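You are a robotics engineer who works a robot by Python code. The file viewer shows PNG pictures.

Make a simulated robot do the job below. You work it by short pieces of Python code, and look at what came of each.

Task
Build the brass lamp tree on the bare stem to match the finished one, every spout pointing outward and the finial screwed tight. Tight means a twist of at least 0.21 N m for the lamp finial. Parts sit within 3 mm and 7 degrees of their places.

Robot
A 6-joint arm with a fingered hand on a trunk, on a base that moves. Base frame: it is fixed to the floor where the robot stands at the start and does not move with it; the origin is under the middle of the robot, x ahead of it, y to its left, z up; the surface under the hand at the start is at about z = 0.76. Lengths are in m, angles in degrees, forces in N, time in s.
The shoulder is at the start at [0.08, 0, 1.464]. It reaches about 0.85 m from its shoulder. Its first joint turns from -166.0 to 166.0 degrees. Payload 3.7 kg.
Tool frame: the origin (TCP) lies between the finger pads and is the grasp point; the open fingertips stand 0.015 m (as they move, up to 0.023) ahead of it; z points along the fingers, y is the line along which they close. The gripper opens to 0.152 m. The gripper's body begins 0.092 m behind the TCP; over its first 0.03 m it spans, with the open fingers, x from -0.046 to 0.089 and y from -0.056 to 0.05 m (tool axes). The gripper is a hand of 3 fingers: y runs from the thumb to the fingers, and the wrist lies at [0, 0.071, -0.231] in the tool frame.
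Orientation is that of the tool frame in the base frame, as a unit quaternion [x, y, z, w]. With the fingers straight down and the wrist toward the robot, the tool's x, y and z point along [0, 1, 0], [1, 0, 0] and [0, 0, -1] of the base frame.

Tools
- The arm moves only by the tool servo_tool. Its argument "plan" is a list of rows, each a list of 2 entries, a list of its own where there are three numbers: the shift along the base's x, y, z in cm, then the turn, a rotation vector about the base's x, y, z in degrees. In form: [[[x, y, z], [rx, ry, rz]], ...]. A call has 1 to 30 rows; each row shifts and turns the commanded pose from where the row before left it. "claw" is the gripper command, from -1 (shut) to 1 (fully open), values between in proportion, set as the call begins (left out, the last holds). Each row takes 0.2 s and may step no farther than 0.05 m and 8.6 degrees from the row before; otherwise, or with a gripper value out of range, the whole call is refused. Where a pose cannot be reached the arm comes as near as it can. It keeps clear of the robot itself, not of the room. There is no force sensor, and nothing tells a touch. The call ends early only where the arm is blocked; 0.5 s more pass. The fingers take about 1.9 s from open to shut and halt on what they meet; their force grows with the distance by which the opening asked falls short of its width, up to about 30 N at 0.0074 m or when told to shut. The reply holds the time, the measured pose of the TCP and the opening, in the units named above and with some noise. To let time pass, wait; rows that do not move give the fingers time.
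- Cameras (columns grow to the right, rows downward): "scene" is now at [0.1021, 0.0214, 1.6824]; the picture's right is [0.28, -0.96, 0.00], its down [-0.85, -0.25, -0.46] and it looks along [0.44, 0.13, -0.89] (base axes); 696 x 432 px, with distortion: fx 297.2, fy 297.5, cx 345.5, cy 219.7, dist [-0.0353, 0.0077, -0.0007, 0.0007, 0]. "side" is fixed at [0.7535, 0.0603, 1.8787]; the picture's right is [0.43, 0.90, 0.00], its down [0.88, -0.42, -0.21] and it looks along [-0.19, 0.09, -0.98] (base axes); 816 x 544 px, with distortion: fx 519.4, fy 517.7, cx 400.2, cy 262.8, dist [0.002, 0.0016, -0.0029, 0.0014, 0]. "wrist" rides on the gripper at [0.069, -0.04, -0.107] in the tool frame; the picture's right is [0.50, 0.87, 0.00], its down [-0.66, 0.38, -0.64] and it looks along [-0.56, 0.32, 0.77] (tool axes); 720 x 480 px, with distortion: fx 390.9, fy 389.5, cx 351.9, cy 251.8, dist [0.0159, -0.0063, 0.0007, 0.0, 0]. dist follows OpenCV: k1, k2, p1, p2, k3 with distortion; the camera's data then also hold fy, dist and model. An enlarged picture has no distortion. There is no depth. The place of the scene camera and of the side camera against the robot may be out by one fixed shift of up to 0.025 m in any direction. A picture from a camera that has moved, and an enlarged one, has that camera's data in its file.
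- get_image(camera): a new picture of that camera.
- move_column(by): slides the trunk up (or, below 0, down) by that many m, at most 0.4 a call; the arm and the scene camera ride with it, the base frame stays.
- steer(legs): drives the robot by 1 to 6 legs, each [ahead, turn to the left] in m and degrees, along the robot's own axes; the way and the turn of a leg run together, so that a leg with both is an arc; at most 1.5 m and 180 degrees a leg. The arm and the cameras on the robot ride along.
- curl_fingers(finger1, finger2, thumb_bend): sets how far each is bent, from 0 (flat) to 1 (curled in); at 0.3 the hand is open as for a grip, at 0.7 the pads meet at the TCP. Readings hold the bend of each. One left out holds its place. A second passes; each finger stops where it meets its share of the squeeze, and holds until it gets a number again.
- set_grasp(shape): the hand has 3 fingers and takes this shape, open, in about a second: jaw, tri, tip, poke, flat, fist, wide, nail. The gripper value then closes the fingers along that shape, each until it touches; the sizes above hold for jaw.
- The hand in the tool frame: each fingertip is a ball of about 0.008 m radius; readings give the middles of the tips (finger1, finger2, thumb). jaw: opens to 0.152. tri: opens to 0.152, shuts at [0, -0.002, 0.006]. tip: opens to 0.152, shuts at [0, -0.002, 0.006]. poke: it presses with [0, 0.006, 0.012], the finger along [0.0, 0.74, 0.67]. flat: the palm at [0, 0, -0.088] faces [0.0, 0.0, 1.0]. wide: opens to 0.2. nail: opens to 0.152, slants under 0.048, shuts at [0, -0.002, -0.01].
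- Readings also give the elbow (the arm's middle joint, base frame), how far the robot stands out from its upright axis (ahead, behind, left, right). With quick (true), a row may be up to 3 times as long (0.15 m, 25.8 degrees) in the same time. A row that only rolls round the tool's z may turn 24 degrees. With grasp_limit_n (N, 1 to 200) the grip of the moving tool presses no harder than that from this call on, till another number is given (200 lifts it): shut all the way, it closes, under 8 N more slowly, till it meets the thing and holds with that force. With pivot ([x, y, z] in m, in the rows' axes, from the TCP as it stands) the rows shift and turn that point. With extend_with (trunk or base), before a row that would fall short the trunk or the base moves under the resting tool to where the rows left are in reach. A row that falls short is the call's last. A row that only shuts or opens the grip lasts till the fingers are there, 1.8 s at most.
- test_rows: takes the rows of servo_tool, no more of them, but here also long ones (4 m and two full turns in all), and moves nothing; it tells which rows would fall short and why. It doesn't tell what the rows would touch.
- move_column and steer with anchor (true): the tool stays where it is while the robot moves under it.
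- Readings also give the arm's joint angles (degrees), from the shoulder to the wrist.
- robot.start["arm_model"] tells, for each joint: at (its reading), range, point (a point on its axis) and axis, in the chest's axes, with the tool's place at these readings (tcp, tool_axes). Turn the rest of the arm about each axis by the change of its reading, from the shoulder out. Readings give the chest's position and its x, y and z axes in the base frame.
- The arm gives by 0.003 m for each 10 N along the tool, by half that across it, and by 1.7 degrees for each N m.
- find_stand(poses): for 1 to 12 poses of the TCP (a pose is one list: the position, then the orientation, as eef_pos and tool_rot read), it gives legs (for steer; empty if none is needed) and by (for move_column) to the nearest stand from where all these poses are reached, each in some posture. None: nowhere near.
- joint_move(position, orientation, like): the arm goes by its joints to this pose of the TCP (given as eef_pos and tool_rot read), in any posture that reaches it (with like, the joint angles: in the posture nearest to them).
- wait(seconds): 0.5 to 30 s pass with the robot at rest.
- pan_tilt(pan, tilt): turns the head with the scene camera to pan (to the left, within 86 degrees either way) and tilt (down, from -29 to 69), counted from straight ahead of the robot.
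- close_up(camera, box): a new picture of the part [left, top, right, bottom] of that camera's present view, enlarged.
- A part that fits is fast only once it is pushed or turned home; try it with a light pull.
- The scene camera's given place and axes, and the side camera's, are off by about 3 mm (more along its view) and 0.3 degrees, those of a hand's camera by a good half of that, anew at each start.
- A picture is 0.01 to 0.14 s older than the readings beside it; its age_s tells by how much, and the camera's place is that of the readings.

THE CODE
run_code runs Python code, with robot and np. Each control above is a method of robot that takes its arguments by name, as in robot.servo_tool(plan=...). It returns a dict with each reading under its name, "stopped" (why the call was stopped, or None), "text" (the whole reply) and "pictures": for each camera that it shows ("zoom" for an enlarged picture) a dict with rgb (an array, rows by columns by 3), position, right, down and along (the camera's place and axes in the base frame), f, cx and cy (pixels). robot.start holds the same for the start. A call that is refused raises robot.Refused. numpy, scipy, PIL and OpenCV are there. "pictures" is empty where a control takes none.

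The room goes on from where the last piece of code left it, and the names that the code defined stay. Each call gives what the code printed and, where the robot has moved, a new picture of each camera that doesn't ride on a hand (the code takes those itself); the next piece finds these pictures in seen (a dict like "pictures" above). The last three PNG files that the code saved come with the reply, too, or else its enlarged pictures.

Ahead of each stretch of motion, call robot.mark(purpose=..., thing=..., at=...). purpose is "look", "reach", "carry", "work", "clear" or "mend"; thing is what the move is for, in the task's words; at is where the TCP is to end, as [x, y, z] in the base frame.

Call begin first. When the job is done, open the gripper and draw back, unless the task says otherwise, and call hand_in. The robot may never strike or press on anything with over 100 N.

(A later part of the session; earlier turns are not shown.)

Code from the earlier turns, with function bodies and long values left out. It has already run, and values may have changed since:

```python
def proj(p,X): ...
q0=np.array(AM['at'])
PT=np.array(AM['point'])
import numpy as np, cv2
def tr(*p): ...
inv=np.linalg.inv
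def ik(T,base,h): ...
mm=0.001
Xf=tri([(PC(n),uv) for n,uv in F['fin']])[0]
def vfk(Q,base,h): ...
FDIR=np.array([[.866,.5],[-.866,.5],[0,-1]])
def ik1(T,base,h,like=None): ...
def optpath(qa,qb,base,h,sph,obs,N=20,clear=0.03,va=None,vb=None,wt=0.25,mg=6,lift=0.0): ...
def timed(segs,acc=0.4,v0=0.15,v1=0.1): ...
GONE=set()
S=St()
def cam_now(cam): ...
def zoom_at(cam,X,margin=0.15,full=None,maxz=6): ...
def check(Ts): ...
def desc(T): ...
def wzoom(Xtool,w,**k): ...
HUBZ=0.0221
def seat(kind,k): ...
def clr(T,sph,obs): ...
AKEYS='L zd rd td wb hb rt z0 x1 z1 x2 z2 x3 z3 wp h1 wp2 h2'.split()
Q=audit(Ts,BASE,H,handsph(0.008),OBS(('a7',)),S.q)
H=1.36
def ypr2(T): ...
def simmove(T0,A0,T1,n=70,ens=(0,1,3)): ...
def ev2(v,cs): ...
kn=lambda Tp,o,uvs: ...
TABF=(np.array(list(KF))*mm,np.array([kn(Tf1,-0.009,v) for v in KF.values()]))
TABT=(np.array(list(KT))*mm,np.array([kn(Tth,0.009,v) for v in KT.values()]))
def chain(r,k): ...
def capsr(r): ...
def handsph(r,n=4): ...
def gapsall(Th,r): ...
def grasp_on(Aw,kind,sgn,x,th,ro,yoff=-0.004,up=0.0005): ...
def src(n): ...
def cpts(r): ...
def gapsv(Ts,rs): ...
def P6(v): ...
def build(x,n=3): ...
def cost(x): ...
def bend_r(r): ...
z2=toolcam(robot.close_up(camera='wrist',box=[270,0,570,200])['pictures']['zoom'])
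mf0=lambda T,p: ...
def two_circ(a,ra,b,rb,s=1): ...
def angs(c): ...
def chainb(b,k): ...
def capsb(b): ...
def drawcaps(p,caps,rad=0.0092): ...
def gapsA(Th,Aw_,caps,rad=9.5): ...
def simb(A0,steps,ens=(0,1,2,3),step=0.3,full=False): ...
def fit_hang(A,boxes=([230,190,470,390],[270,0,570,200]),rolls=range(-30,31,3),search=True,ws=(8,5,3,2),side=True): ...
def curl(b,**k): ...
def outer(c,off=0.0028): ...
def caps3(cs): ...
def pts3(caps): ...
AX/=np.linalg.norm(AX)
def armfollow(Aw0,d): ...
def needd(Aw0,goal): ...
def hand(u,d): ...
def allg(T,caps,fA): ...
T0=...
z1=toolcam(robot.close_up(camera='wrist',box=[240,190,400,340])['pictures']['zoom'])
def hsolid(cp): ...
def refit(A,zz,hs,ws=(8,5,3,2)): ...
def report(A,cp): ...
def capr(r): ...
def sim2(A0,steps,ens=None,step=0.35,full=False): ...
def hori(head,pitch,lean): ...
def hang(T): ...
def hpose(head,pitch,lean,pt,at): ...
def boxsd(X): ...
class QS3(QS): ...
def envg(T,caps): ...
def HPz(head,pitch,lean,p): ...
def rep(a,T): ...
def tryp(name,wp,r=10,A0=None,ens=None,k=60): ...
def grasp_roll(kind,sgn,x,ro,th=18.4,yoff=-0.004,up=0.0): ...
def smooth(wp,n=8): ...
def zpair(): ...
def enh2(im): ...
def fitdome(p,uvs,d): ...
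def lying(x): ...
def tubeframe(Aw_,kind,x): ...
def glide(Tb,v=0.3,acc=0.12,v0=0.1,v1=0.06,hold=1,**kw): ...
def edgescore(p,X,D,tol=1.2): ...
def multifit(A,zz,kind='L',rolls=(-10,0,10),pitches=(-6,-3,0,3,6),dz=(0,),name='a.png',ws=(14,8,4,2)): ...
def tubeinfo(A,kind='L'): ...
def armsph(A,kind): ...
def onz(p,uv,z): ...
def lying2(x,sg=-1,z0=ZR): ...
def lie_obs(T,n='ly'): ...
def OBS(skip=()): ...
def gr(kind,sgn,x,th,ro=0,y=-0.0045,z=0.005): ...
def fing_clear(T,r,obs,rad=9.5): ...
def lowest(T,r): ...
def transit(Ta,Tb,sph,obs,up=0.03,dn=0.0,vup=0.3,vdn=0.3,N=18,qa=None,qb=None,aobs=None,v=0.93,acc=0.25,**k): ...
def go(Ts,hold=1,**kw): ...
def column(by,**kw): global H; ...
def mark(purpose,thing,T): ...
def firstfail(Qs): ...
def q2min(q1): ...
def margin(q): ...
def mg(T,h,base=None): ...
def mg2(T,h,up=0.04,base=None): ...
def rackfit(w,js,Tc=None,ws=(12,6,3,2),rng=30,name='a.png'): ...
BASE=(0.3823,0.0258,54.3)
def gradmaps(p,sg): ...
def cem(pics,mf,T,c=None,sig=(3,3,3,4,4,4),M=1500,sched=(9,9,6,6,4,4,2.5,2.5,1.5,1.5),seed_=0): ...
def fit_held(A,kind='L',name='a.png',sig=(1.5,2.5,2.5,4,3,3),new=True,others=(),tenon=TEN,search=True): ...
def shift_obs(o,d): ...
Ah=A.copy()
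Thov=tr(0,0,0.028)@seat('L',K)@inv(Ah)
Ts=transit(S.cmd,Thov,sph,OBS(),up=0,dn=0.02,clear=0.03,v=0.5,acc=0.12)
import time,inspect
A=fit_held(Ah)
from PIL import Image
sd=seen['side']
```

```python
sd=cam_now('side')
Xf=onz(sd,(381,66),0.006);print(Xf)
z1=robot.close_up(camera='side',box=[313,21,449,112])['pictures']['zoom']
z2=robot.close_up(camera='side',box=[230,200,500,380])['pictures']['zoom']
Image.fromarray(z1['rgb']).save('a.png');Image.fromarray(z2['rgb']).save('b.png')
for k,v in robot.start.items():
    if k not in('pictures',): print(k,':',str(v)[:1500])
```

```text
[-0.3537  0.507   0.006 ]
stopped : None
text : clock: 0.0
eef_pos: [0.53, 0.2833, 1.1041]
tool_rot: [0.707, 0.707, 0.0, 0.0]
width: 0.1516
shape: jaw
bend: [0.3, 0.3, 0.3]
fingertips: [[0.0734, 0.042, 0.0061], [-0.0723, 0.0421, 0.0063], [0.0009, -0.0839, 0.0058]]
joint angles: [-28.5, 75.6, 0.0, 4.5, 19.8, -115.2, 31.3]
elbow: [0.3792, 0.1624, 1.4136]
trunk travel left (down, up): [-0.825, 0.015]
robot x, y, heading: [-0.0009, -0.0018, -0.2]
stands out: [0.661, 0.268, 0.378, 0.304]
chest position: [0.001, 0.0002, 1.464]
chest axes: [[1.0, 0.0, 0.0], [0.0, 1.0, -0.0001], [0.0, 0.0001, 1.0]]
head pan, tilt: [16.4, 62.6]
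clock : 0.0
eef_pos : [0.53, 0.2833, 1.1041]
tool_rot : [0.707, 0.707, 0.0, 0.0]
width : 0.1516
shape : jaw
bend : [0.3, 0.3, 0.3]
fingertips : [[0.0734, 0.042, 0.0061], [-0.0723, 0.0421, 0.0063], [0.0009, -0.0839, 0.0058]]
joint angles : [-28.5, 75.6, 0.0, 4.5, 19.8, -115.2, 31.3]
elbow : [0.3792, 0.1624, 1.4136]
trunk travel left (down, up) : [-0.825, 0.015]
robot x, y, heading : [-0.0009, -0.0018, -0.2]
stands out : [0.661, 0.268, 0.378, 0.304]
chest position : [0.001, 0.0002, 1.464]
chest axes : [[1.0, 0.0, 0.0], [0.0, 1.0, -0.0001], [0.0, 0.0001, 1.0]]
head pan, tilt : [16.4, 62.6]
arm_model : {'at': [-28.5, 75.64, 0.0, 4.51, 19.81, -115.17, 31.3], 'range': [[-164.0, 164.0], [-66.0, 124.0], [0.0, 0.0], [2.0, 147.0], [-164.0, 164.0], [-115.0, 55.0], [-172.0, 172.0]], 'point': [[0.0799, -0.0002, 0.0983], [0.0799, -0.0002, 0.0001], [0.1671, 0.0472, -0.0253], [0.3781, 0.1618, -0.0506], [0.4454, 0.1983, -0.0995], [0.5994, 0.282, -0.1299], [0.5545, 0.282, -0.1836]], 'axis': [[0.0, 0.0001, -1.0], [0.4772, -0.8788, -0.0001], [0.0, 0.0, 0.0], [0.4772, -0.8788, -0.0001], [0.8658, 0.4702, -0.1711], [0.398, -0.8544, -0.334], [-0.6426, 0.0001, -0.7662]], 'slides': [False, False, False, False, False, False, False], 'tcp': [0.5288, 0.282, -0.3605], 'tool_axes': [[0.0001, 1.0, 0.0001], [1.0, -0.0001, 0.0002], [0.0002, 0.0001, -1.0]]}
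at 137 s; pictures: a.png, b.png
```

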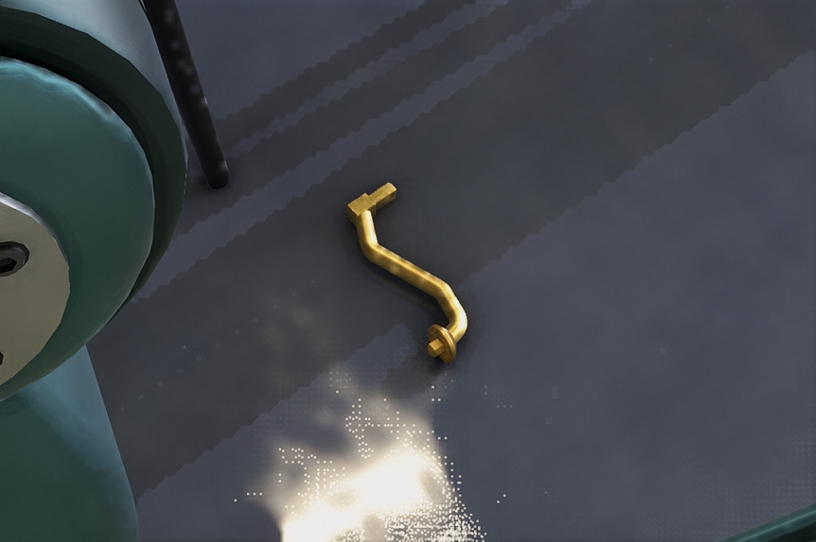

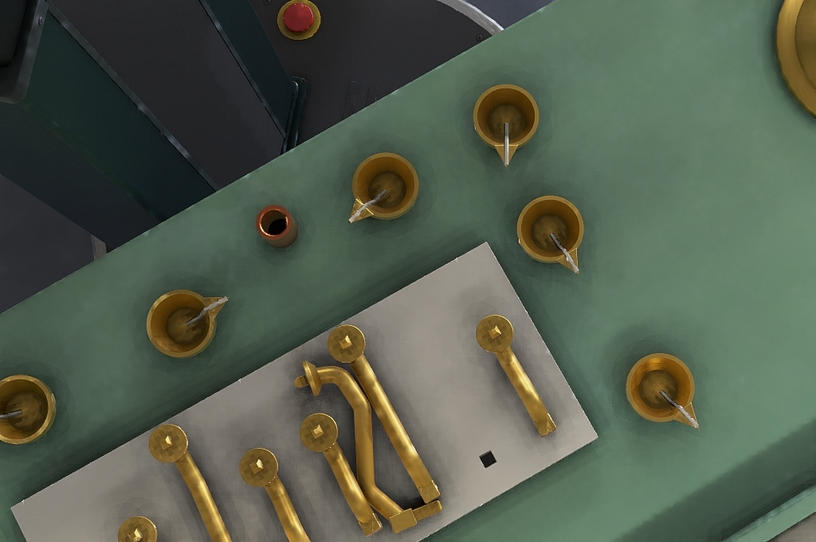

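```python
import types
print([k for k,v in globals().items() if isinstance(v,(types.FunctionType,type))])
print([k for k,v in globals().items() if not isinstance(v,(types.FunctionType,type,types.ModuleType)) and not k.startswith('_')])
print(vars(S).keys() if hasattr(S,'__dict__') else dir(S))
import importlib
for m in ['mujoco','numba','torch','jax','cffi','pybullet']:
    print(m,importlib.util.find_spec(m) is not None)
import shutil;print(shutil.which('gcc'),shutil.which('cc'))
```

```text
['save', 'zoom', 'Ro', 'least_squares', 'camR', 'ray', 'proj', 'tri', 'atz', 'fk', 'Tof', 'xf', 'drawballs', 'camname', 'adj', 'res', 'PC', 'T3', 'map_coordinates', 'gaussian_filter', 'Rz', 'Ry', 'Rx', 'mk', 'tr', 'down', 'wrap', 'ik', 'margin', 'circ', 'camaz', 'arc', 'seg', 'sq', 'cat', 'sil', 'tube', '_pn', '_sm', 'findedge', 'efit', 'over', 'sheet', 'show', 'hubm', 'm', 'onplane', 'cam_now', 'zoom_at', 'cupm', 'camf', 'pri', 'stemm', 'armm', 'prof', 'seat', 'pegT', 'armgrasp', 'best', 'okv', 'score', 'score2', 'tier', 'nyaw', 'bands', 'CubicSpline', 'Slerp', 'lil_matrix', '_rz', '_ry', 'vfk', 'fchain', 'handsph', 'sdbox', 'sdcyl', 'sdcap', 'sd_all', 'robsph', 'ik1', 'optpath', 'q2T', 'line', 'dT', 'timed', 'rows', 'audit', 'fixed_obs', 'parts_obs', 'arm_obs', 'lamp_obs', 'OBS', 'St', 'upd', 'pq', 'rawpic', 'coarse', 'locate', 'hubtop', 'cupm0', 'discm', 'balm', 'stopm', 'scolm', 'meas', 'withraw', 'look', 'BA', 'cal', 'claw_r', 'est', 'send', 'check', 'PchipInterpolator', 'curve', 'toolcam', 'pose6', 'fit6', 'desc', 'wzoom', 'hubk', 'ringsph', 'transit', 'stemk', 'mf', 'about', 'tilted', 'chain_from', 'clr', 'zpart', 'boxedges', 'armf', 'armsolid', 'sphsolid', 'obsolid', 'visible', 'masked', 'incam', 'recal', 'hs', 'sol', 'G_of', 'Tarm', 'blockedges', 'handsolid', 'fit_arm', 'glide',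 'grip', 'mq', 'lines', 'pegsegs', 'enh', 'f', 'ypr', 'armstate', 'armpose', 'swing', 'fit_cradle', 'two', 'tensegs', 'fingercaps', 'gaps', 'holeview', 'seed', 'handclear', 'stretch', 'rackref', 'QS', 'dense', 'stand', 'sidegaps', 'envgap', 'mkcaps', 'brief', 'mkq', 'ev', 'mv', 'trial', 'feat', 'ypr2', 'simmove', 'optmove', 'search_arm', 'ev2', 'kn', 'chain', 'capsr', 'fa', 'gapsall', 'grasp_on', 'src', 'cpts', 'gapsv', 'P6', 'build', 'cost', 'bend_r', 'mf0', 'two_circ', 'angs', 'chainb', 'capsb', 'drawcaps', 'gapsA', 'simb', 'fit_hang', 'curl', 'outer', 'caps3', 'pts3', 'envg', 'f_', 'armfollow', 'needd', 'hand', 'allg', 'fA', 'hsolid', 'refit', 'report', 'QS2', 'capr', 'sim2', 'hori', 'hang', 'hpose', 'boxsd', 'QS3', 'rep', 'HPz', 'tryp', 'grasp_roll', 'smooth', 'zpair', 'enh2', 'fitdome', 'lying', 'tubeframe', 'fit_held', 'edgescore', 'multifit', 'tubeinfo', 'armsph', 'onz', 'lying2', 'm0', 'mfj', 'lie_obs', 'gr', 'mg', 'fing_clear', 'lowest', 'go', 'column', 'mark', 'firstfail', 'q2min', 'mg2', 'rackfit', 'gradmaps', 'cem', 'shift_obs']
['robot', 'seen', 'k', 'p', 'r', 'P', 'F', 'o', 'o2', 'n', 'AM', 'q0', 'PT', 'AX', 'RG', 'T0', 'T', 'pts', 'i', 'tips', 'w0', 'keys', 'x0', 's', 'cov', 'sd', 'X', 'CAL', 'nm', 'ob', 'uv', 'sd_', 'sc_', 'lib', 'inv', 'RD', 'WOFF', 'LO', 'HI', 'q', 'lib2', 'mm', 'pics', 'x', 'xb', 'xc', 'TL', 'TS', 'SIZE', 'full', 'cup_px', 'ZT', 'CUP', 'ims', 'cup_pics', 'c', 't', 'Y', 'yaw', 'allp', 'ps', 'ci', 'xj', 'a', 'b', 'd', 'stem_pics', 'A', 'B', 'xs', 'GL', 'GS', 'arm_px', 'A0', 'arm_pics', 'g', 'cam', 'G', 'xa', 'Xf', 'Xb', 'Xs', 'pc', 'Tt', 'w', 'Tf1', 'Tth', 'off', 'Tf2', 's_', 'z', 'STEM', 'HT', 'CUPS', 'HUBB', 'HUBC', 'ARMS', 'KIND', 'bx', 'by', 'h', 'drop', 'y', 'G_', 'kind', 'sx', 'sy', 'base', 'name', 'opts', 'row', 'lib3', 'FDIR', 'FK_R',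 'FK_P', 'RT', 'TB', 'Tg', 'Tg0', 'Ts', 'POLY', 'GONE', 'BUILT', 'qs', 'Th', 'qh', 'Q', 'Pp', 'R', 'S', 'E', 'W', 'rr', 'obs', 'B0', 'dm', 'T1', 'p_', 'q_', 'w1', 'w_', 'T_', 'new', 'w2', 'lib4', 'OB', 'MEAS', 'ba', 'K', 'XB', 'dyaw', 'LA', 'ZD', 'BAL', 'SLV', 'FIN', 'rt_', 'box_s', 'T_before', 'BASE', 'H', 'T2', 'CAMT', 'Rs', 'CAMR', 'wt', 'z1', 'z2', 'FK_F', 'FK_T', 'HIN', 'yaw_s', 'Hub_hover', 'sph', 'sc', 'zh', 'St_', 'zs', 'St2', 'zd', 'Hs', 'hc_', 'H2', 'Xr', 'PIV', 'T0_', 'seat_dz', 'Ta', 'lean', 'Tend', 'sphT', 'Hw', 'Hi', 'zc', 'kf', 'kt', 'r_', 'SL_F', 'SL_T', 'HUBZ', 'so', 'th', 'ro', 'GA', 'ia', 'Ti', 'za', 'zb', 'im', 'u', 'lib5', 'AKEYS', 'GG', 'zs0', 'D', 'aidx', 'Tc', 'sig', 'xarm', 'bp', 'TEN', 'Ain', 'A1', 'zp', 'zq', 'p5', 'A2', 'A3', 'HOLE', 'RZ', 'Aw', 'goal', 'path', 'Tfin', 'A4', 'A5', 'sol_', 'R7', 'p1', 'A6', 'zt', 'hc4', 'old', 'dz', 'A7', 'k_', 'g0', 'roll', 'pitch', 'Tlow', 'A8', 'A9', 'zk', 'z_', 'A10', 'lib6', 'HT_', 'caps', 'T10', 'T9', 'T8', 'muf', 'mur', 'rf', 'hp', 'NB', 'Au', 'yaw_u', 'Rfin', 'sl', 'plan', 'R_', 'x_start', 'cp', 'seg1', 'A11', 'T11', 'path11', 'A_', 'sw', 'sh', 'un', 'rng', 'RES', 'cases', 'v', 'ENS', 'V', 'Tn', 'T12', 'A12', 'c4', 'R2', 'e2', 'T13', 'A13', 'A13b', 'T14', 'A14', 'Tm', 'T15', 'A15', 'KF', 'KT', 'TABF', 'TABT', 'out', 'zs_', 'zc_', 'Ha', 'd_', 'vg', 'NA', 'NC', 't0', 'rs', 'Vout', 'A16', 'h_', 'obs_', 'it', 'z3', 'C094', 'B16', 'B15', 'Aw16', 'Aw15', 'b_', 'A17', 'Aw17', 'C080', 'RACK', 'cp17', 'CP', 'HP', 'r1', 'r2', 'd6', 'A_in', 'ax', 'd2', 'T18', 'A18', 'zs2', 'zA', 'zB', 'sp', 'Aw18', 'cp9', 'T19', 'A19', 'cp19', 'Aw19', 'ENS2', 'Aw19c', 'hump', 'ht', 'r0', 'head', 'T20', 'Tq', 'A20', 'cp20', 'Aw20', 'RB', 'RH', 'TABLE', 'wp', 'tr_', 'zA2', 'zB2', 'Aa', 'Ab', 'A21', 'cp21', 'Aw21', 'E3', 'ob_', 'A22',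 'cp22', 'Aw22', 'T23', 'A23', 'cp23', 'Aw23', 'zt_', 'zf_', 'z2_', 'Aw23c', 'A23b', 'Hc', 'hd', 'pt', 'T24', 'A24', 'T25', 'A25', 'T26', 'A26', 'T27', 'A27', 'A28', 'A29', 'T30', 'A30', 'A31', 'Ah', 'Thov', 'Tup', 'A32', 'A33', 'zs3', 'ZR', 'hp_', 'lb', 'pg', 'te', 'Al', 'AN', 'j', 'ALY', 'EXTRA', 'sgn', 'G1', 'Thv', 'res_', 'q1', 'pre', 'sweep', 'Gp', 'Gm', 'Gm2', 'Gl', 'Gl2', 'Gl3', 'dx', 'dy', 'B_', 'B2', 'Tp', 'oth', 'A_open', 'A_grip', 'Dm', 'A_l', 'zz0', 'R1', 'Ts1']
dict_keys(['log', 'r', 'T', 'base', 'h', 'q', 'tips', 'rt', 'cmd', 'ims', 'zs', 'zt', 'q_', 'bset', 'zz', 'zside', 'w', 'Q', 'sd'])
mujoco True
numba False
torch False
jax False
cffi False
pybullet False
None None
at 137 s; pictures: none, as the robot has not moved
```

```python
hs_=handsph(0.018);as_=armsph(Ah,'L');ob=OBS(('a1',))
for i,T in enumerate(Ts): print(i,desc(T),clr(T,hs_,ob),clr(T,as_,ob))
for l in S.log[-8:]: print(l['clock'],l['eef_pos'],l['bend'],l['fingertips'],l['width'])
np.set_printoptions(precision=4,suppress=True,linewidth=170)
for r_ in (8,13,18,30,50,84): print(r_,chain(r_*mm,0).tolist())
print(TABF,TABT)
```

```text
0 p [674.89  49.03 862.84] yaw 9.44 tilt(x,y) [20.66  1.74] (np.float64(35.1), 'a0p') (np.float64(32.8), 'a2p')
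1 p [674.89  56.66 865.94] yaw 11.14 tilt(x,y) [19.85  1.94] (np.float64(33.4), 'a0p') (np.float64(36.5), 'a0t0')
2 p [674.61  68.54 870.74] yaw 13.75 tilt(x,y) [18.65  2.13] (np.float64(33.5), 'a0p') (np.float64(31.2), 'a0t0')
3 p [673.56  85.25 877.43] yaw 17.33 tilt(x,y) [17.1   2.19] (np.float64(37.7), 'a0p') (np.float64(29.8), 'a0p')
4 p [671.28 104.8  885.15] yaw 21.37 tilt(x,y) [15.56  1.98] (np.float64(40.6), 'a0p') (np.float64(35.6), 'a0p')
5 p [667.52 125.6  893.25] yaw 25.44 tilt(x,y) [14.27  1.52] (np.float64(49.6), 'a0p') (np.float64(46.5), 'a0p')
6 p [661.87 147.85 901.75] yaw 29.52 tilt(x,y) [13.31  0.88] (np.float64(63.9), 'a0p') (np.float64(62.8), 'a0p')
7 p [654.42 170.19 910.11] yaw 33.29 tilt(x,y) [12.76  0.21] (np.float64(82.0), 'a0p') (np.float64(76.7), 'c3')
8 p [645.34 192.05 918.11] yaw 36.64 tilt(x,y) [12.57 -0.35] (np.float64(102.0), 'a0p') (np.float64(88.7), 'c3')
9 p [634.75 213.37 925.7 ] yaw 39.56 tilt(x,y) [12.65 -0.73] (np.float64(116.6), 'sp1') (np.float64(105.2), 'c3')
10 p [622.84 234.14 932.83] yaw 42.03 tilt(x,y) [12.88 -0.9 ] (np.float64(128.0), 'stud') (np.float64(124.7), 'c1')
11 p [609.76 254.38 939.46] yaw 44.00 tilt(x,y) [13.17 -0.84] (np.float64(105.6), 'stud') (np.float64(134.7), 'table')
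12 p [595.7  274.12 945.54] yaw 45.44 tilt(x,y) [13.42 -0.59] (np.float64(86.5), 'stud') (np.float64(131.1), 'hubB')
13 p [580.84 293.46 950.99] yaw 46.28 tilt(x,y) [13.58 -0.19] (np.float64(71.7), 'stud') (np.float64(110.9), 'hubB')
14 p [565.38 312.51 955.72] yaw 46.44 tilt(x,y) [13.6   0.31] (np.float64(62.7), 'stud') (np.float64(93.0), 'hubB')
15 p [549.55 331.46 959.55] yaw 45.79 tilt(x,y) [13.48  0.85] (np.float64(59.7), 'stud') (np.float64(73.7), 'stem')
16 p [533.71 350.61 962.18] yaw 44.19 tilt(x,y) [13.2   1.37] (np.float64(61.7), 'stud') (np.float64(53.1), 'stem')
17 p [518.54 370.43 962.99] yaw 41.31 tilt(x,y) [12.83  1.81] (np.float64(55.0), 'stem') (np.float64(35.8), 'stem')
18 p [506.57 389.81 960.94] yaw 37.09 tilt(x,y) [12.56  2.07] (np.float64(41.9), 'stem') (np.float64(24.8), 'stem')
19 p [501.38 404.66 956.53] yaw 32.74 tilt(x,y) [12.65  2.12] (np.float64(33.3), 'stem') (np.float64(19.5), 'stem')
20 p [500.73 416.   949.99] yaw 28.41 tilt(x,y) [13.07  1.95] (np.float64(27.0), 'stem') (np.float64(15.0), 'stem')
21 p [502.31 423.21 940.9 ] yaw 24.29 tilt(x,y) [13.66  1.47] (np.float64(23.4), 'stem') (np.float64(10.4), 'stem')
22 p [504.02 425.59 931.12] yaw 21.16 tilt(x,y) [14.2   0.77] (np.float64(22.8), 'stem') (np.float64(7.7), 'stem')
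23 p [504.18 425.66 918.07] yaw 20.86 tilt(x,y) [14.26  0.69] (np.float64(22.8), 'stem') (np.float64(7.5), 'stem')
24 p [504.18 425.66 910.07] yaw 20.86 tilt(x,y) [14.26  0.69] (np.float64(22.8), 'stem') (np.float64(7.0), 'hubB')
121.9 [0.6785, 0.0481, 0.8074] [0.62, 0.64, 0.7] [[0.0205, 0.0119, 0.0072], [-0.0173, 0.0102, 0.0065], [0.0004, -0.0113, 0.0071]] 0.0151
123.0 [0.6796, 0.0477, 0.8075] [0.64, 0.64, 0.63] [[0.0155, 0.0093, 0.0058], [-0.0178, 0.0102, 0.006], [-0.0001, -0.0226, 0.0071]] 0.0208
124.7 [0.6711, 0.0455, 0.8126] [0.64, 0.64, 0.63] [[0.0163, 0.0099, 0.0064], [-0.0178, 0.0102, 0.006], [0.0001, -0.0221, 0.0053]] 0.0202
126.7 [0.6701, 0.0476, 0.8129] [0.65, 0.65, 0.66] [[0.016, 0.009, 0.0061], [-0.0156, 0.0088, 0.0063], [-0.0001, -0.0132, 0.0051]] 0.0124
127.6 [0.6694, 0.0472, 0.8171] [0.65, 0.65, 0.66] [[0.016, 0.009, 0.0061], [-0.0156, 0.0088, 0.0063], [-0.0001, -0.0132, 0.0051]] 0.0119
129.6 [0.6694, 0.0473, 0.8171] [0.65, 0.65, 0.66] [[0.016, 0.009, 0.0061], [-0.0156, 0.0088, 0.0063], [-0.0001, -0.0132, 0.0051]] 0.0119
131.5 [0.6754, 0.0491, 0.8622] [0.65, 0.65, 0.66] [[0.016, 0.009, 0.0061], [-0.0156, 0.0088, 0.0063], [-0.0001, -0.0132, 0.0051]] 0.0119
136.8 [0.5031, 0.4256, 0.9098] [0.65, 0.65, 0.68] [[0.0152, 0.009, 0.006], [-0.0156, 0.0088, 0.0063], [0.0001, -0.0124, 0.0052]] 0.0109
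8 [[0.008, 0.006], [0.025901624325371134, -0.007196716348838336], [0.042483835693089736, -0.03809146998260917], [0.038, -0.087]]
13 [[0.013000000000000001, 0.006], [0.03127080741424876, -0.0074723182387378285], [0.046740397922103404, -0.03874550849482421], [0.038, -0.087]]
18 [[0.018000000000000002, 0.006], [0.03655325748202994, -0.007743693742163788], [0.05090557978864774, -0.03933615975614908], [0.038, -0.087]]
30 [[0.03, 0.006], [0.047109301087582156, -0.00851529183566095], [0.058654303322092906, -0.04136913666986615], [0.038, -0.087]]
50 [[0.05, 0.006], [0.06274508022182475, -0.011705866805583165], [0.0672569141019686, -0.04521587373045919], [0.038, -0.087]]
84 [[0.084, 0.006], [0.08159279414087392, -0.01548221574524733], [0.07085536025539649, -0.0477896015980968], [0.038, -0.087]]
(array([0.0062, 0.0167, 0.022 , 0.0333, 0.0483, 0.084 ]), array([[[ 0.024 , -0.0071],
        [ 0.041 , -0.0379]],

       [[ 0.0352, -0.0077],
        [ 0.0499, -0.0392]],

       [[ 0.0406, -0.008 ],
        [ 0.054 , -0.0397]],

       [[ 0.0498, -0.0087],
        [ 0.0606, -0.0421]],

       [[ 0.0618, -0.0115],
        [ 0.0671, -0.0451]],

       [[ 0.0816, -0.0155],
        [ 0.0709, -0.0478]]])) (array([0.0065, 0.0176, 0.022 , 0.0345, 0.0484, 0.084 ]), array([[[ 0.0187, -0.0122],
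        [ 0.0419, -0.037 ]],

       [[ 0.0297, -0.0114],
        [ 0.0519, -0.0381]],

       [[ 0.0334, -0.0112],
        [ 0.0547, -0.0387]],

       [[ 0.0436, -0.0126],
        [ 0.0626, -0.0415]],

       [[ 0.0537, -0.0129],
        [ 0.0684, -0.0455]],

       [[ 0.0819, -0.0134],
        [ 0.0703, -0.046 ]]]))
at 137 s; pictures: none, as the robot has not moved
```

```python
try:
    import mujoco;print(mujoco.__version__)
    m_=mujoco.MjModel.from_xml_string('<mujoco><worldbody><body><freejoint/><geom size="0.01"/></body></worldbody></mujoco>');d_=mujoco.MjData(m_);mujoco.mj_step(m_,d_,10);print(d_.qpos)
except Exception as e: print('no',repr(e))
import os;print(os.cpu_count())
for i,l in enumerate(S.log): print(i,l['clock'],l['eef_pos'],l.get('shape'),l['bend'],(np.array(l['fingertips'])*1000).round(1).tolist(),l['width'])
```

```text
799] jaw [0.3, 0.3, 0.3] [[73.4, 42.0, 6.1], [-72.3, 42.1, 6.3], [0.9, -83.9, 5.8]] 0.1516
4 8.6 [0.627, -0.2364, 0.9269] jaw [0.3, 0.3, 0.3] [[73.4, 42.0, 6.1], [-72.3, 42.1, 6.3], [0.9, -83.9, 5.8]] 0.1516
5 10.8 [0.6611, -0.3124, 0.7899] jaw [0.49, 0.49, 0.49] [[41.8, 23.9, 6.0], [-42.0, 24.0, 5.8], [-0.2, -48.4, 6.1]] 0.0795
6 11.5 [0.6616, -0.3126, 0.7758] jaw [0.49, 0.49, 0.49] [[41.8, 23.9, 6.0], [-42.0, 24.0, 5.8], [-0.2, -48.4, 6.1]] 0.0795
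7 13.0 [0.6619, -0.3126, 0.7757] jaw [0.57, 0.55, 0.56] [[29.0, 17.4, 6.2], [-32.1, 17.4, 5.0], [-0.1, -34.5, 6.0]] 0.0536
8 19.0 [0.5686, 0.45, 1.0429] jaw [0.57, 0.55, 0.56] [[29.0, 17.4, 6.2], [-30.8, 18.5, 6.5], [-0.1, -34.5, 6.0]] 0.0534
9 20.9 [0.5694, 0.4493, 1.0148] jaw [0.57, 0.55, 0.56] [[29.0, 17.4, 6.2], [-30.8, 18.5, 6.5], [-0.1, -34.5, 6.0]] 0.0535
10 23.0 [0.5691, 0.4496, 0.9525] jaw [0.57, 0.55, 0.56] [[29.0, 17.4, 6.2], [-30.8, 18.5, 6.5], [-0.1, -34.5, 6.0]] 0.0532
11 24.5 [0.5681, 0.4488, 0.9517] fingers [0.57, 0.56, 0.37] [[29.0, 15.3, 5.6], [-30.8, 18.5, 6.5], [0.3, -76.9, 6.7]] 0.0829
12 29.6 [0.6945, -0.2182, 0.8375] jaw [0.63, 0.63, 0.63] [[19.2, 10.7, 6.0], [-19.3, 11.5, 6.1], [0.8, -22.0, 5.6]] 0.0286
13 30.7 [0.6932, -0.2185, 0.8084] jaw [0.63, 0.63, 0.63] [[19.2, 10.7, 6.0], [-19.3, 11.5, 6.1], [0.8, -22.0, 5.6]] 0.0286
14 31.8 [0.6934, -0.2185, 0.8085] jaw [0.66, 0.68, 0.65] [[14.4, 8.5, 6.1], [-10.6, 5.8, 6.2], [-0.5, -17.6, 6.0]] 0.0149
15 33.5 [0.6946, -0.219, 0.8378] jaw [0.72, 0.72, 0.67] [[6.3, 2.2, 1.7], [-4.9, 2.9, 3.1], [-0.1, -8.2, 1.8]] 0.0132
16 35.4 [0.7034, -0.2166, 0.822] jaw [0.72, 0.72, 0.67] [[6.3, 2.2, 1.7], [-4.9, 2.9, 3.1], [-0.1, -8.2, 1.8]] 0.0131
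17 37.5 [0.7083, -0.2151, 0.8104] jaw [0.72, 0.72, 0.67] [[6.3, 2.2, 1.7], [-4.9, 2.9, 3.1], [-0.1, -8.2, 1.8]] 0.0131
18 39.6 [0.7122, -0.2172, 0.8052] jaw [0.69, 0.7, 0.69] [[7.8, 4.9, 5.5], [-6.0, 4.5, 5.7], [0.4, -9.8, 6.0]] 0.0024
19 41.7 [0.711, -0.2121, 0.8131] jaw [0.7, 0.7, 0.7] [[6.0, 2.9, 6.9], [-5.9, 2.2, 7.1], [-0.3, -7.1, 6.3]] 0.0
20 43.0 [0.711, -0.2123, 0.8134] jaw [0.7, 0.7, 0.7] [[6.0, 2.9, 6.9], [-5.9, 2.2, 7.1], [-0.3, -7.1, 6.3]] 0.0
21 45.0 [0.7084, -0.2086, 0.813] jaw [0.7, 0.7, 0.7] [[6.0, 2.9, 6.9], [-5.9, 2.2, 7.1], [-0.3, -7.1, 6.3]] 0.0
22 46.2 [0.7071, -0.2011, 0.8135] jaw [0.7, 0.7, 0.7] [[6.0, 2.9, 6.9], [-5.9, 2.2, 7.1], [-0.3, -7.1, 6.3]] 0.0
23 49.4 [0.7035, -0.2126, 0.8083] jaw [0.71, 0.7, 0.7] [[5.1, 3.2, 7.2], [-5.9, 2.2, 7.1], [0.2, -6.2, 5.7]] 0.0
24 51.4 [0.703, -0.2105, 0.8118] jaw [0.71, 0.7, 0.7] [[5.1, 3.2, 7.2], [-5.9, 2.2, 7.1], [0.2, -6.2, 5.7]] 0.0
25 52.5 [0.7004, -0.2078, 0.812] jaw [0.71, 0.7, 0.7] [[5.1, 3.2, 7.2], [-5.9, 2.2, 7.1], [0.2, -6.2, 5.7]] 0.0
26 53.3 [0.6987, -0.2048, 0.806] jaw [0.71, 0.7, 0.7] [[5.1, 3.2, 7.2], [-5.9, 2.2, 7.1], [0.2, -6.2, 5.7]] 0.0
27 54.5 [0.7005, -0.2135, 0.8038] jaw [0.71, 0.7, 0.7] [[5.1, 3.2, 7.2], [-5.9, 2.2, 7.1], [0.2, -6.2, 5.7]] 0.0
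28 55.7 [0.7005, -0.2133, 0.8036] fingers [0.6, 0.62, 0.94] [[22.8, 13.2, 6.5], [-19.7, 10.1, 5.7], [0.2, 14.3, -7.2]] 0.0115
29 56.9 [0.7003, -0.2132, 0.8036] fingers [0.6, 0.63, 0.74] [[24.3, 14.2, 6.0], [-18.7, 11.3, 6.0], [0.6, -0.2, 0.3]] 0.0129
30 58.4 [0.7004, -0.2133, 0.8036] fingers [0.62, 0.64, 0.77] [[21.1, 12.4, 5.7], [-17.3, 10.8, 6.2], [-0.3, 5.1, -8.2]] 0.0119
31 60.7 [0.7008, -0.2069, 0.804] fingers [0.62, 0.64, 0.78] [[21.1, 12.4, 5.7], [-17.3, 10.8, 6.2], [0.3, 7.6, -10.6]] 0.0123
32 61.5 [0.7022, -0.2076, 0.8101] fingers [0.62, 0.64, 0.77] [[21.1, 12.4, 5.7], [-17.3, 10.8, 6.2], [0.2, 7.8, -10.4]] 0.0121
33 62.5 [0.702, -0.2074, 0.8105] jaw [0.68, 0.68, 0.7] [[11.2, 5.4, 6.4], [-9.5, 5.1, 7.1], [0.3, -6.1, 6.4]] 0.0004
34 67.8 [0.7152, -0.2252, 0.8088] jaw [0.7, 0.69, 0.69] [[8.4, 5.0, 6.0], [-9.2, 5.0, 5.9], [-0.2, -10.1, 5.6]] 0.0046
35 70.8 [0.7153, -0.2252, 0.8087] jaw [0.69, 0.69, 0.69] [[9.7, 5.5, 5.9], [-9.2, 5.0, 5.9], [-0.2, -10.1, 5.6]] 0.0045
36 75.0 [0.726, -0.2972, 0.7824] jaw [0.69, 0.69, 0.69] [[8.9, 5.0, 6.4], [-9.2, 5.0, 5.9], [-0.2, -10.1, 5.6]] 0.0042
37 75.7 [0.7271, -0.299, 0.7788] jaw [0.69, 0.69, 0.69] [[9.0, 5.5, 6.1], [-9.2, 5.0, 5.9], [-0.2, -10.1, 5.6]] 0.0046
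38 77.3 [0.727, -0.2991, 0.7791] jaw [0.62, 0.63, 0.62] [[20.0, 11.1, 5.6], [-18.8, 11.5, 5.6], [0.2, -21.7, 5.5]] 0.0285
39 79.8 [0.7017, -0.3008, 0.776] jaw [0.63, 0.63, 0.62] [[20.0, 11.1, 5.6], [-18.8, 11.5, 5.6], [0.2, -21.7, 5.5]] 0.0287
40 80.4 [0.7021, -0.3013, 0.7757] jaw [0.63, 0.63, 0.62] [[18.9, 11.4, 4.9], [-18.8, 11.5, 5.6], [0.2, -21.7, 5.5]] 0.0287
41 81.2 [0.7022, -0.3023, 0.7767] fingers [0.64, 0.66, 0.65] [[15.8, 9.3, 7.1], [-14.4, 7.7, 6.6], [0.0, -18.6, 7.4]] 0.0176
42 82.1 [0.7018, -0.3021, 0.7831] fingers [0.65, 0.64, 0.66] [[15.1, 8.4, 6.9], [-17.6, 9.2, 6.8], [-0.1, -17.6, 6.8]] 0.0154
43 83.0 [0.7023, -0.3035, 0.7759] jaw [0.63, 0.63, 0.63] [[18.8, 11.3, 5.9], [-18.9, 10.5, 6.7], [0.4, -21.3, 5.8]] 0.0278
44 83.5 [0.7023, -0.3033, 0.776] jaw [0.63, 0.63, 0.63] [[18.8, 11.3, 5.9], [-18.9, 10.5, 6.7], [0.4, -21.3, 5.8]] 0.0278
45 84.8 [0.7013, -0.3029, 0.7776] jaw [0.71, 0.71, 0.65] [[8.3, 5.1, 1.8], [-7.1, 3.9, 1.4], [0.0, -18.4, 5.2]] 0.0175
46 86.0 [0.7015, -0.3034, 0.7771] jaw [0.62, 0.63, 0.62] [[20.0, 12.8, 6.2], [-20.5, 11.5, 4.9], [-0.6, -23.5, 6.5]] 0.0309
47 86.9 [0.7015, -0.3033, 0.7771] fingers [0.65, 0.65, 0.61] [[14.3, 9.0, 6.2], [-16.2, 8.4, 6.1], [0.4, -25.5, 6.1]] 0.0226
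48 88.2 [0.7032, -0.3035, 0.7784] fingers [0.65, 0.65, 0.69] [[15.5, 8.4, 6.2], [-16.2, 8.4, 6.1], [0.3, -15.4, 9.0]] 0.0145
49 89.2 [0.7019, -0.3029, 0.7833] fingers [0.64, 0.64, 0.69] [[15.4, 9.0, 7.1], [-15.7, 8.7, 7.1], [-0.3, -14.3, 8.1]] 0.0135
50 92.2 [0.7019, -0.3029, 0.7832] fingers [0.64, 0.64, 0.69] [[15.4, 9.0, 7.1], [-15.7, 8.7, 7.1], [-0.3, -14.3, 8.1]] 0.0135
51 93.4 [0.702, -0.3027, 0.8135] fingers [0.64, 0.64, 0.69] [[15.4, 9.0, 7.1], [-15.7, 8.7, 7.1], [-0.3, -14.3, 8.1]] 0.0135
52 98.5 [0.5026, 0.417, 0.909] fingers [0.66, 0.67, 0.69] [[12.7, 7.9, 6.1], [-12.5, 7.8, 6.2], [-0.5, -10.1, 6.0]] 0.0072
53 99.7 [0.5025, 0.4156, 0.958] fingers [0.66, 0.67, 0.69] [[12.7, 7.9, 6.1], [-12.5, 7.8, 6.2], [-0.5, -10.1, 6.0]] 0.0072
54 101.0 [0.5028, 0.4158, 1.008] fingers [0.66, 0.67, 0.69] [[12.7, 7.9, 6.1], [-12.5, 7.8, 6.2], [-0.5, -10.1, 6.0]] 0.0072
55 107.2 [0.7201, 0.087, 0.8628] jaw [0.64, 0.64, 0.64] [[16.8, 9.9, 5.4], [-16.3, 10.8, 5.6], [-0.2, -20.9, 5.9]] 0.0229
56 114.4 [0.721, 0.085, 0.8629] jaw [0.64, 0.64, 0.64] [[16.8, 9.9, 5.4], [-16.3, 10.8, 5.6], [-0.2, -20.9, 5.9]] 0.0229
57 115.9 [0.6762, 0.0473, 0.8353] jaw [0.64, 0.64, 0.64] [[16.8, 9.9, 5.4], [-16.3, 10.8, 5.6], [-0.2, -20.9, 5.9]] 0.0229
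58 117.2 [0.6806, 0.0484, 0.8077] jaw [0.64, 0.64, 0.64] [[16.8, 9.9, 5.4], [-16.3, 10.8, 5.6], [-0.2, -20.9, 5.9]] 0.0229
59 119.1 [0.6805, 0.0479, 0.8079] fingers [0.64, 0.64, 0.67] [[16.4, 10.0, 5.9], [-16.3, 10.8, 5.6], [-0.3, -12.5, 4.3]] 0.0124
60 120.8 [0.678, 0.0487, 0.8145] fingers [0.65, 0.64, 0.67] [[15.9, 9.0, 5.9], [-16.3, 10.8, 5.6], [-0.3, -12.5, 4.3]] 0.0118
61 121.9 [0.6785, 0.0481, 0.8074] fingers [0.62, 0.64, 0.7] [[20.5, 11.9, 7.2], [-17.3, 10.2, 6.5], [0.4, -11.3, 7.1]] 0.0151
62 123.0 [0.6796, 0.0477, 0.8075] fingers [0.64, 0.64, 0.63] [[15.5, 9.3, 5.8], [-17.8, 10.2, 6.0], [-0.1, -22.6, 7.1]] 0.0208
63 124.7 [0.6711, 0.0455, 0.8126] fingers [0.64, 0.64, 0.63] [[16.3, 9.9, 6.4], [-17.8, 10.2, 6.0], [0.1, -22.1, 5.3]] 0.0202
64 126.7 [0.6701, 0.0476, 0.8129] fingers [0.65, 0.65, 0.66] [[16.0, 9.0, 6.1], [-15.6, 8.8, 6.3], [-0.1, -13.2, 5.1]] 0.0124
65 127.6 [0.6694, 0.0472, 0.8171] fingers [0.65, 0.65, 0.66] [[16.0, 9.0, 6.1], [-15.6, 8.8, 6.3], [-0.1, -13.2, 5.1]] 0.0119
66 129.6 [0.6694, 0.0473, 0.8171] fingers [0.65, 0.65, 0.66] [[16.0, 9.0, 6.1], [-15.6, 8.8, 6.3], [-0.1, -13.2, 5.1]] 0.0119
67 131.5 [0.6754, 0.0491, 0.8622] fingers [0.65, 0.65, 0.66] [[16.0, 9.0, 6.1], [-15.6, 8.8, 6.3], [-0.1, -13.2, 5.1]] 0.0119
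68 136.8 [0.5031, 0.4256, 0.9098] fingers [0.65, 0.65, 0.68] [[15.2, 9.0, 6.0], [-15.6, 8.8, 6.3], [0.1, -12.4, 5.2]] 0.0109
at 137 s; pictures: none, as the robot has not moved
```

```python
try:
    import mujoco;print(mujoco.__version__)
    m_=mujoco.MjModel.from_xml_string('<mujoco><worldbody><body><freejoint/><geom size="0.01"/></body></worldbody></mujoco>');d_=mujoco.MjData(m_);mujoco.mj_step(m_,d_,10);print(d_.qpos)
except Exception as e: print('no',repr(e))
import os;print(os.cpu_count())
```

```text
3.10.0
[ 0.      0.     -0.0022  1.      0.      0.      0.    ]
2
at 137 s; pictures: none, as the robot has not moved
```

```python
w=robot.get_image(camera='wrist')['pictures']['wrist'];S.w=w
zt1=wzoom(np.array([[0.04,0.03,-0.015],[-0.04,0.03,-0.015],[0,-0.035,-0.015],[0,0,0.02]]),w)
cp=capr(S.rt*1000);print([ (c*1000).round(1).tolist() for c in cp])
im=Image.fromarray(zt1['rgb']).resize((1440,960),Image.LANCZOS)
from PIL import ImageDraw
dr=ImageDraw.Draw(im)
for t in S.tips:
    u=proj(zt1,t[None])[0]*2;dr.ellipse([u[0]-3,u[1]-3,u[0]+3,u[1]+3],fill='red')
    rr=zt1['f']*0.008/np.linalg.norm(t-zt1['position'])*2;dr.ellipse([u[0]-rr,u[1]-rr,u[0]+rr,u[1]+rr],outline='red')
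for c in cp:
    u=proj(zt1,c)*2;dr.line([tuple(v) for v in u],fill='yellow');rr=zt1['f']*0.0095/np.linalg.norm(c[0]-zt1['position'])*2;dr.ellipse([u[0,0]-rr,u[0,1]-rr,u[0,0]+rr,u[0,1]+rr],outline='yellow')
im.save('a.png')
```

```text
[[[16.7, 9.7, 8.3], [31.4, 18.1, -7.7], [43.9, 25.3, -39.3], [32.9, 19.0, -87.0]], [[-17.0, 9.8, 8.3], [-31.6, 18.2, -7.7], [-44.0, 25.4, -39.3], [-32.9, 19.0, -87.0]], [[0.0, -14.7, 7.6], [0.0, -24.6, -11.8], [0.0, -47.2, -37.6], [0.0, -38.0, -87.0]]]
at 137 s; pictures: a.png
```

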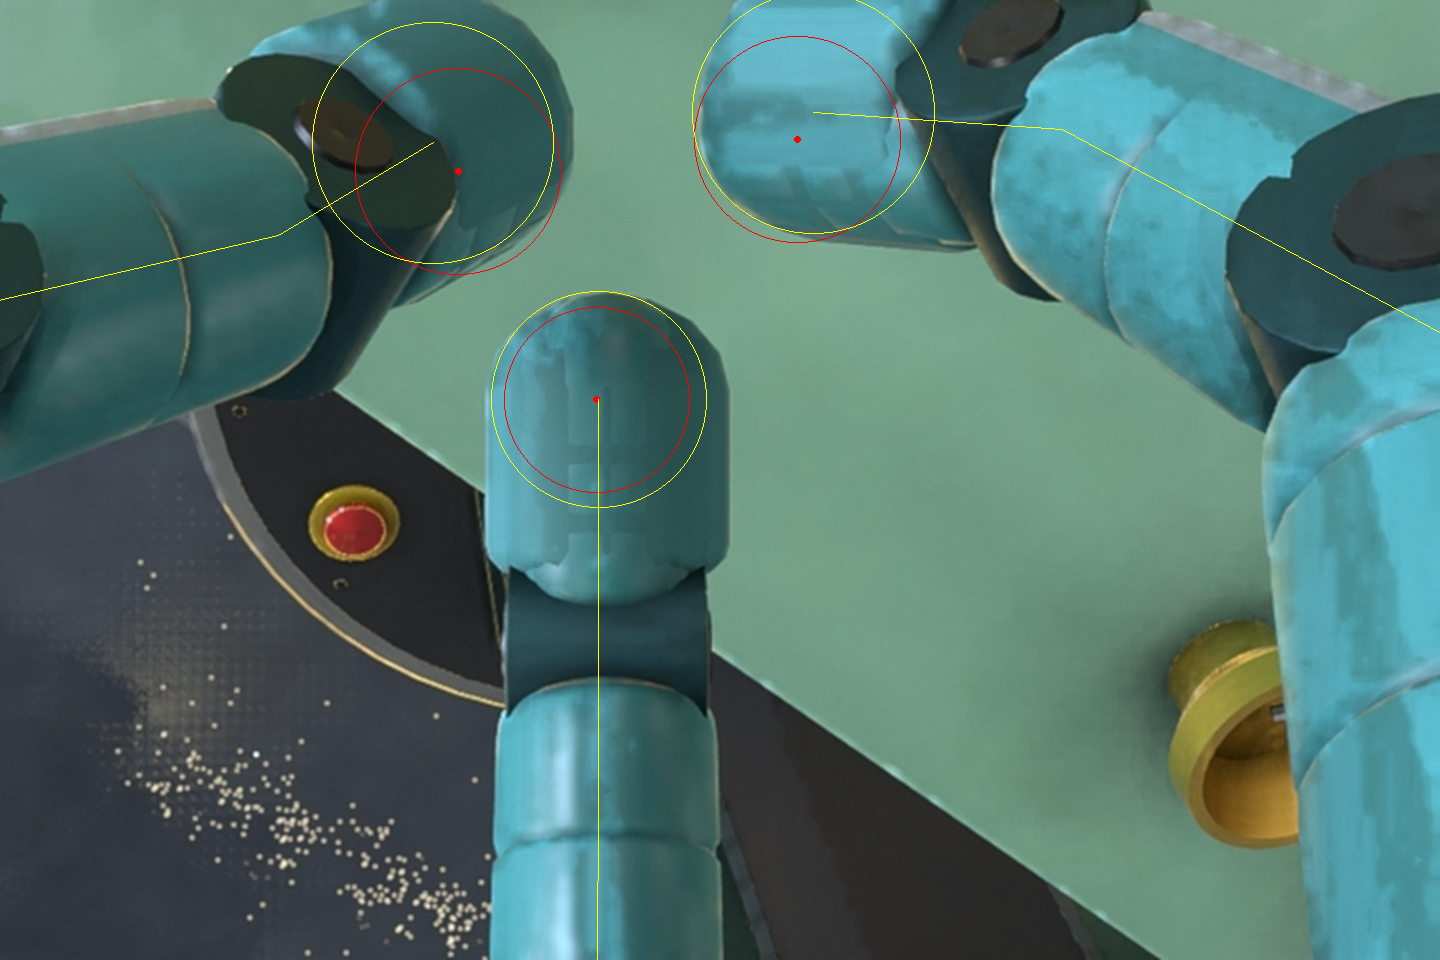

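```python
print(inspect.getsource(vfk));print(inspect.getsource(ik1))
Q=np.array(S.Q);print(Q.round(1))
def jdq(Q,base,h,dt=0.2):
    """centripetal (Jdot qdot) term at the TCP, tool axes, along a joint path"""
    out=[]
    for i in range(len(Q)-1):
        qm=(Q[i]+Q[i+1])/2;dq=(Q[i+1]-Q[i])/dt;e=0.05
        Pp,R=vfk(np.array([qm-e*dq,qm,qm+e*dq]),base,h)[:2]
        out.append(R[1].T@(Pp[0]+Pp[2]-2*Pp[1])/e**2)
    return np.array(out)
a_=jdq(Q,BASE,H);print(a_.round(3));print('drift mm (b=100)',(-a_.sum(0)*0.2/100*1000).round(2))
```

```text
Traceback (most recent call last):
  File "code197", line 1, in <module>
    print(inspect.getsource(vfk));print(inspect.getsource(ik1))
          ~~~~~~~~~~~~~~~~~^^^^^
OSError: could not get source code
at 137 s; pictures: none, as the robot has not moved
```

```python
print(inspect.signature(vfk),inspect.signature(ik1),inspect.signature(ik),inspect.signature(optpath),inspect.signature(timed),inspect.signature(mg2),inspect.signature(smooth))
Q=np.array(S.Q);print(Q.round(1))
def jdq(Q,base,h,dt=0.2):
    """centripetal (Jdot qdot) term at the TCP, tool axes, along a joint path"""
    out=[]
    for i in range(len(Q)-1):
        qm=(Q[i]+Q[i+1])/2;dq=(Q[i+1]-Q[i])/dt;e=0.05
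        Pp,R=vfk(np.array([qm-e*dq,qm,qm+e*dq]),base,h)[:2]
        out.append(R[1].T@(Pp[0]+Pp[2]-2*Pp[1])/e**2)
    return np.array(out)
a_=jdq(Q,BASE,H);print(a_.round(3));print('drift mm (b=100)',(-a_.sum(0)*0.2/100*1000).round(2))
```

```text
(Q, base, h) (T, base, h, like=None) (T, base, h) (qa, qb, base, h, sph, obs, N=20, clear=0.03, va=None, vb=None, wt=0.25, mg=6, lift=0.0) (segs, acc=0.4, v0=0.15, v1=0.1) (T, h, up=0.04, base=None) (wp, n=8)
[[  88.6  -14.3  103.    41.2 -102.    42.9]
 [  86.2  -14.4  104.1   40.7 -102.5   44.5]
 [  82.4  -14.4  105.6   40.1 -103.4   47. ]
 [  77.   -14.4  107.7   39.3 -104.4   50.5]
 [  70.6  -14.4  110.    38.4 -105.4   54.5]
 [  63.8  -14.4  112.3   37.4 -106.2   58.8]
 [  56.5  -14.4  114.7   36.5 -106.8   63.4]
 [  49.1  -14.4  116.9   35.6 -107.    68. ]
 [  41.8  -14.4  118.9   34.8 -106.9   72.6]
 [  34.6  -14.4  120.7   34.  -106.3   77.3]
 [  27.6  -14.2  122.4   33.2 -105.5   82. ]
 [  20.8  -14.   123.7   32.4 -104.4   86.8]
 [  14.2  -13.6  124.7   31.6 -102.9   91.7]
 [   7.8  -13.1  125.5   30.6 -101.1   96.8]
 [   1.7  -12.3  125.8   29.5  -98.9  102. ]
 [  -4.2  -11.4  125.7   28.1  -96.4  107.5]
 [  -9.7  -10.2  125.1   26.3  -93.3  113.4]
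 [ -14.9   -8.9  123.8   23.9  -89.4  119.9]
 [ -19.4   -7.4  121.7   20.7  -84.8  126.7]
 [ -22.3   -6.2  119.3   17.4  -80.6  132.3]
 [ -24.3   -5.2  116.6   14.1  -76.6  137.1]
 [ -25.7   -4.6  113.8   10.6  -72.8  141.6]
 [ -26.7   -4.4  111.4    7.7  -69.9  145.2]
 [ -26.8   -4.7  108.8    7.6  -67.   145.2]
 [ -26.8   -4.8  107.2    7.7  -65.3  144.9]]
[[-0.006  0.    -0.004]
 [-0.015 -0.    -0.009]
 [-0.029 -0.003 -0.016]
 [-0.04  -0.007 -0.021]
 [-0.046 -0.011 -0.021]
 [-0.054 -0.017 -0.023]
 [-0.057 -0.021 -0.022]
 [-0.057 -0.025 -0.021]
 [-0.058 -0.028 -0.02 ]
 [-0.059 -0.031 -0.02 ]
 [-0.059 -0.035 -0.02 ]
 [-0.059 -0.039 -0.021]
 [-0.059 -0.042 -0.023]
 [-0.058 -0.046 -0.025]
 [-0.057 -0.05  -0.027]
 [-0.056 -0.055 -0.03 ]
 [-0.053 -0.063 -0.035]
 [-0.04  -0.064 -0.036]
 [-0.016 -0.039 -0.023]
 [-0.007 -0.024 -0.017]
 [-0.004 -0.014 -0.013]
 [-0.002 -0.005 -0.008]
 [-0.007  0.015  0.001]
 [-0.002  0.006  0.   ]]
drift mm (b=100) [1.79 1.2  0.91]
at 137 s; pictures: none, as the robot has not moved
```

```python
import mujoco
print(np.array(PT).round(4),np.array(AX).round(4),q0,T0.round(4))
for k in (0,2):
  for r_ in (6.5,13,18,22,30,48,84):
    c=outer(chain(r_*mm,k));d=np.diff(c[::-1],axis=0);print(k,r_,(np.linalg.norm(d,axis=1)*1000).round(1),np.degrees(np.arctan2(-d[:,0],d[:,1])).round(1))
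print(AKEYS)
print(desc(Ah),desc(inv(Ah)))
print(FDIR)
```

```text
[[ 0.0799 -0.0002  0.0983]
 [ 0.0799 -0.0002  0.0001]
 [ 0.1671  0.0472 -0.0253]
 [ 0.3781  0.1618 -0.0506]
 [ 0.4454  0.1983 -0.0995]
 [ 0.5994  0.282  -0.1299]
 [ 0.5545  0.282  -0.1836]] [-0.3849  0.923   0.    ] [ -28.5    75.64    0.      4.51   19.81 -115.17   31.3 ] [[-0.9831  0.0121 -0.1826  0.7064]
 [-0.1316  0.6466  0.7514 -0.2068]
 [ 0.1271  0.7627 -0.6341  0.7993]
 [ 0.      0.      0.      1.    ]]
0 6.5 [49.2 35.1 22.3] [-3.7 28.8 46.4]
0 13 [49.  34.9 22.9] [-10.3  26.3  46.6]
0 18 [49.4 34.7 23.3] [-15.2  24.4  46.6]
0 22 [50.  34.4 23.4] [-18.7  23.   46.2]
0 30 [50.1 34.8 22.6] [-24.4  19.4  42.6]
0 48 [51.  34.  22.3] [-34.6   9.1  30.6]
0 84 [51.2 34.  21.8] [-40.  -18.4 -13.8]
2 6.5 [50.1 34.  22.1] [-4.5 43.1 26.5]
2 13 [50.3 34.4 21.7] [-11.2  41.1  27. ]
2 18 [50.9 34.7 21.3] [-16.1  39.5  27.3]
2 22 [51.1 34.8 20.8] [-19.   37.7  25.8]
2 30 [51.3 34.6 20.8] [-25.   34.9  21.1]
2 48 [51.4 35.8 19.8] [-36.   24.5   7.9]
2 84 [52.2 34.6 19.7] [-38.2 -19.7 -14.2]
['L', 'zd', 'rd', 'td', 'wb', 'hb', 'rt', 'z0', 'x1', 'z1', 'x2', 'z2', 'x3', 'z3', 'wp', 'h1', 'wp2', 'h2']
p [42.11 -3.86 32.17] yaw 179.08 tilt(x,y) [13.61  4.31] p [48.59  1.5  21.45] yaw -179.84 tilt(x,y) [-13.58   4.39]
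[[ 0.866  0.5  ]
 [-0.866  0.5  ]
 [ 0.    -1.   ]]
at 137 s; pictures: none, as the robot has not moved
```

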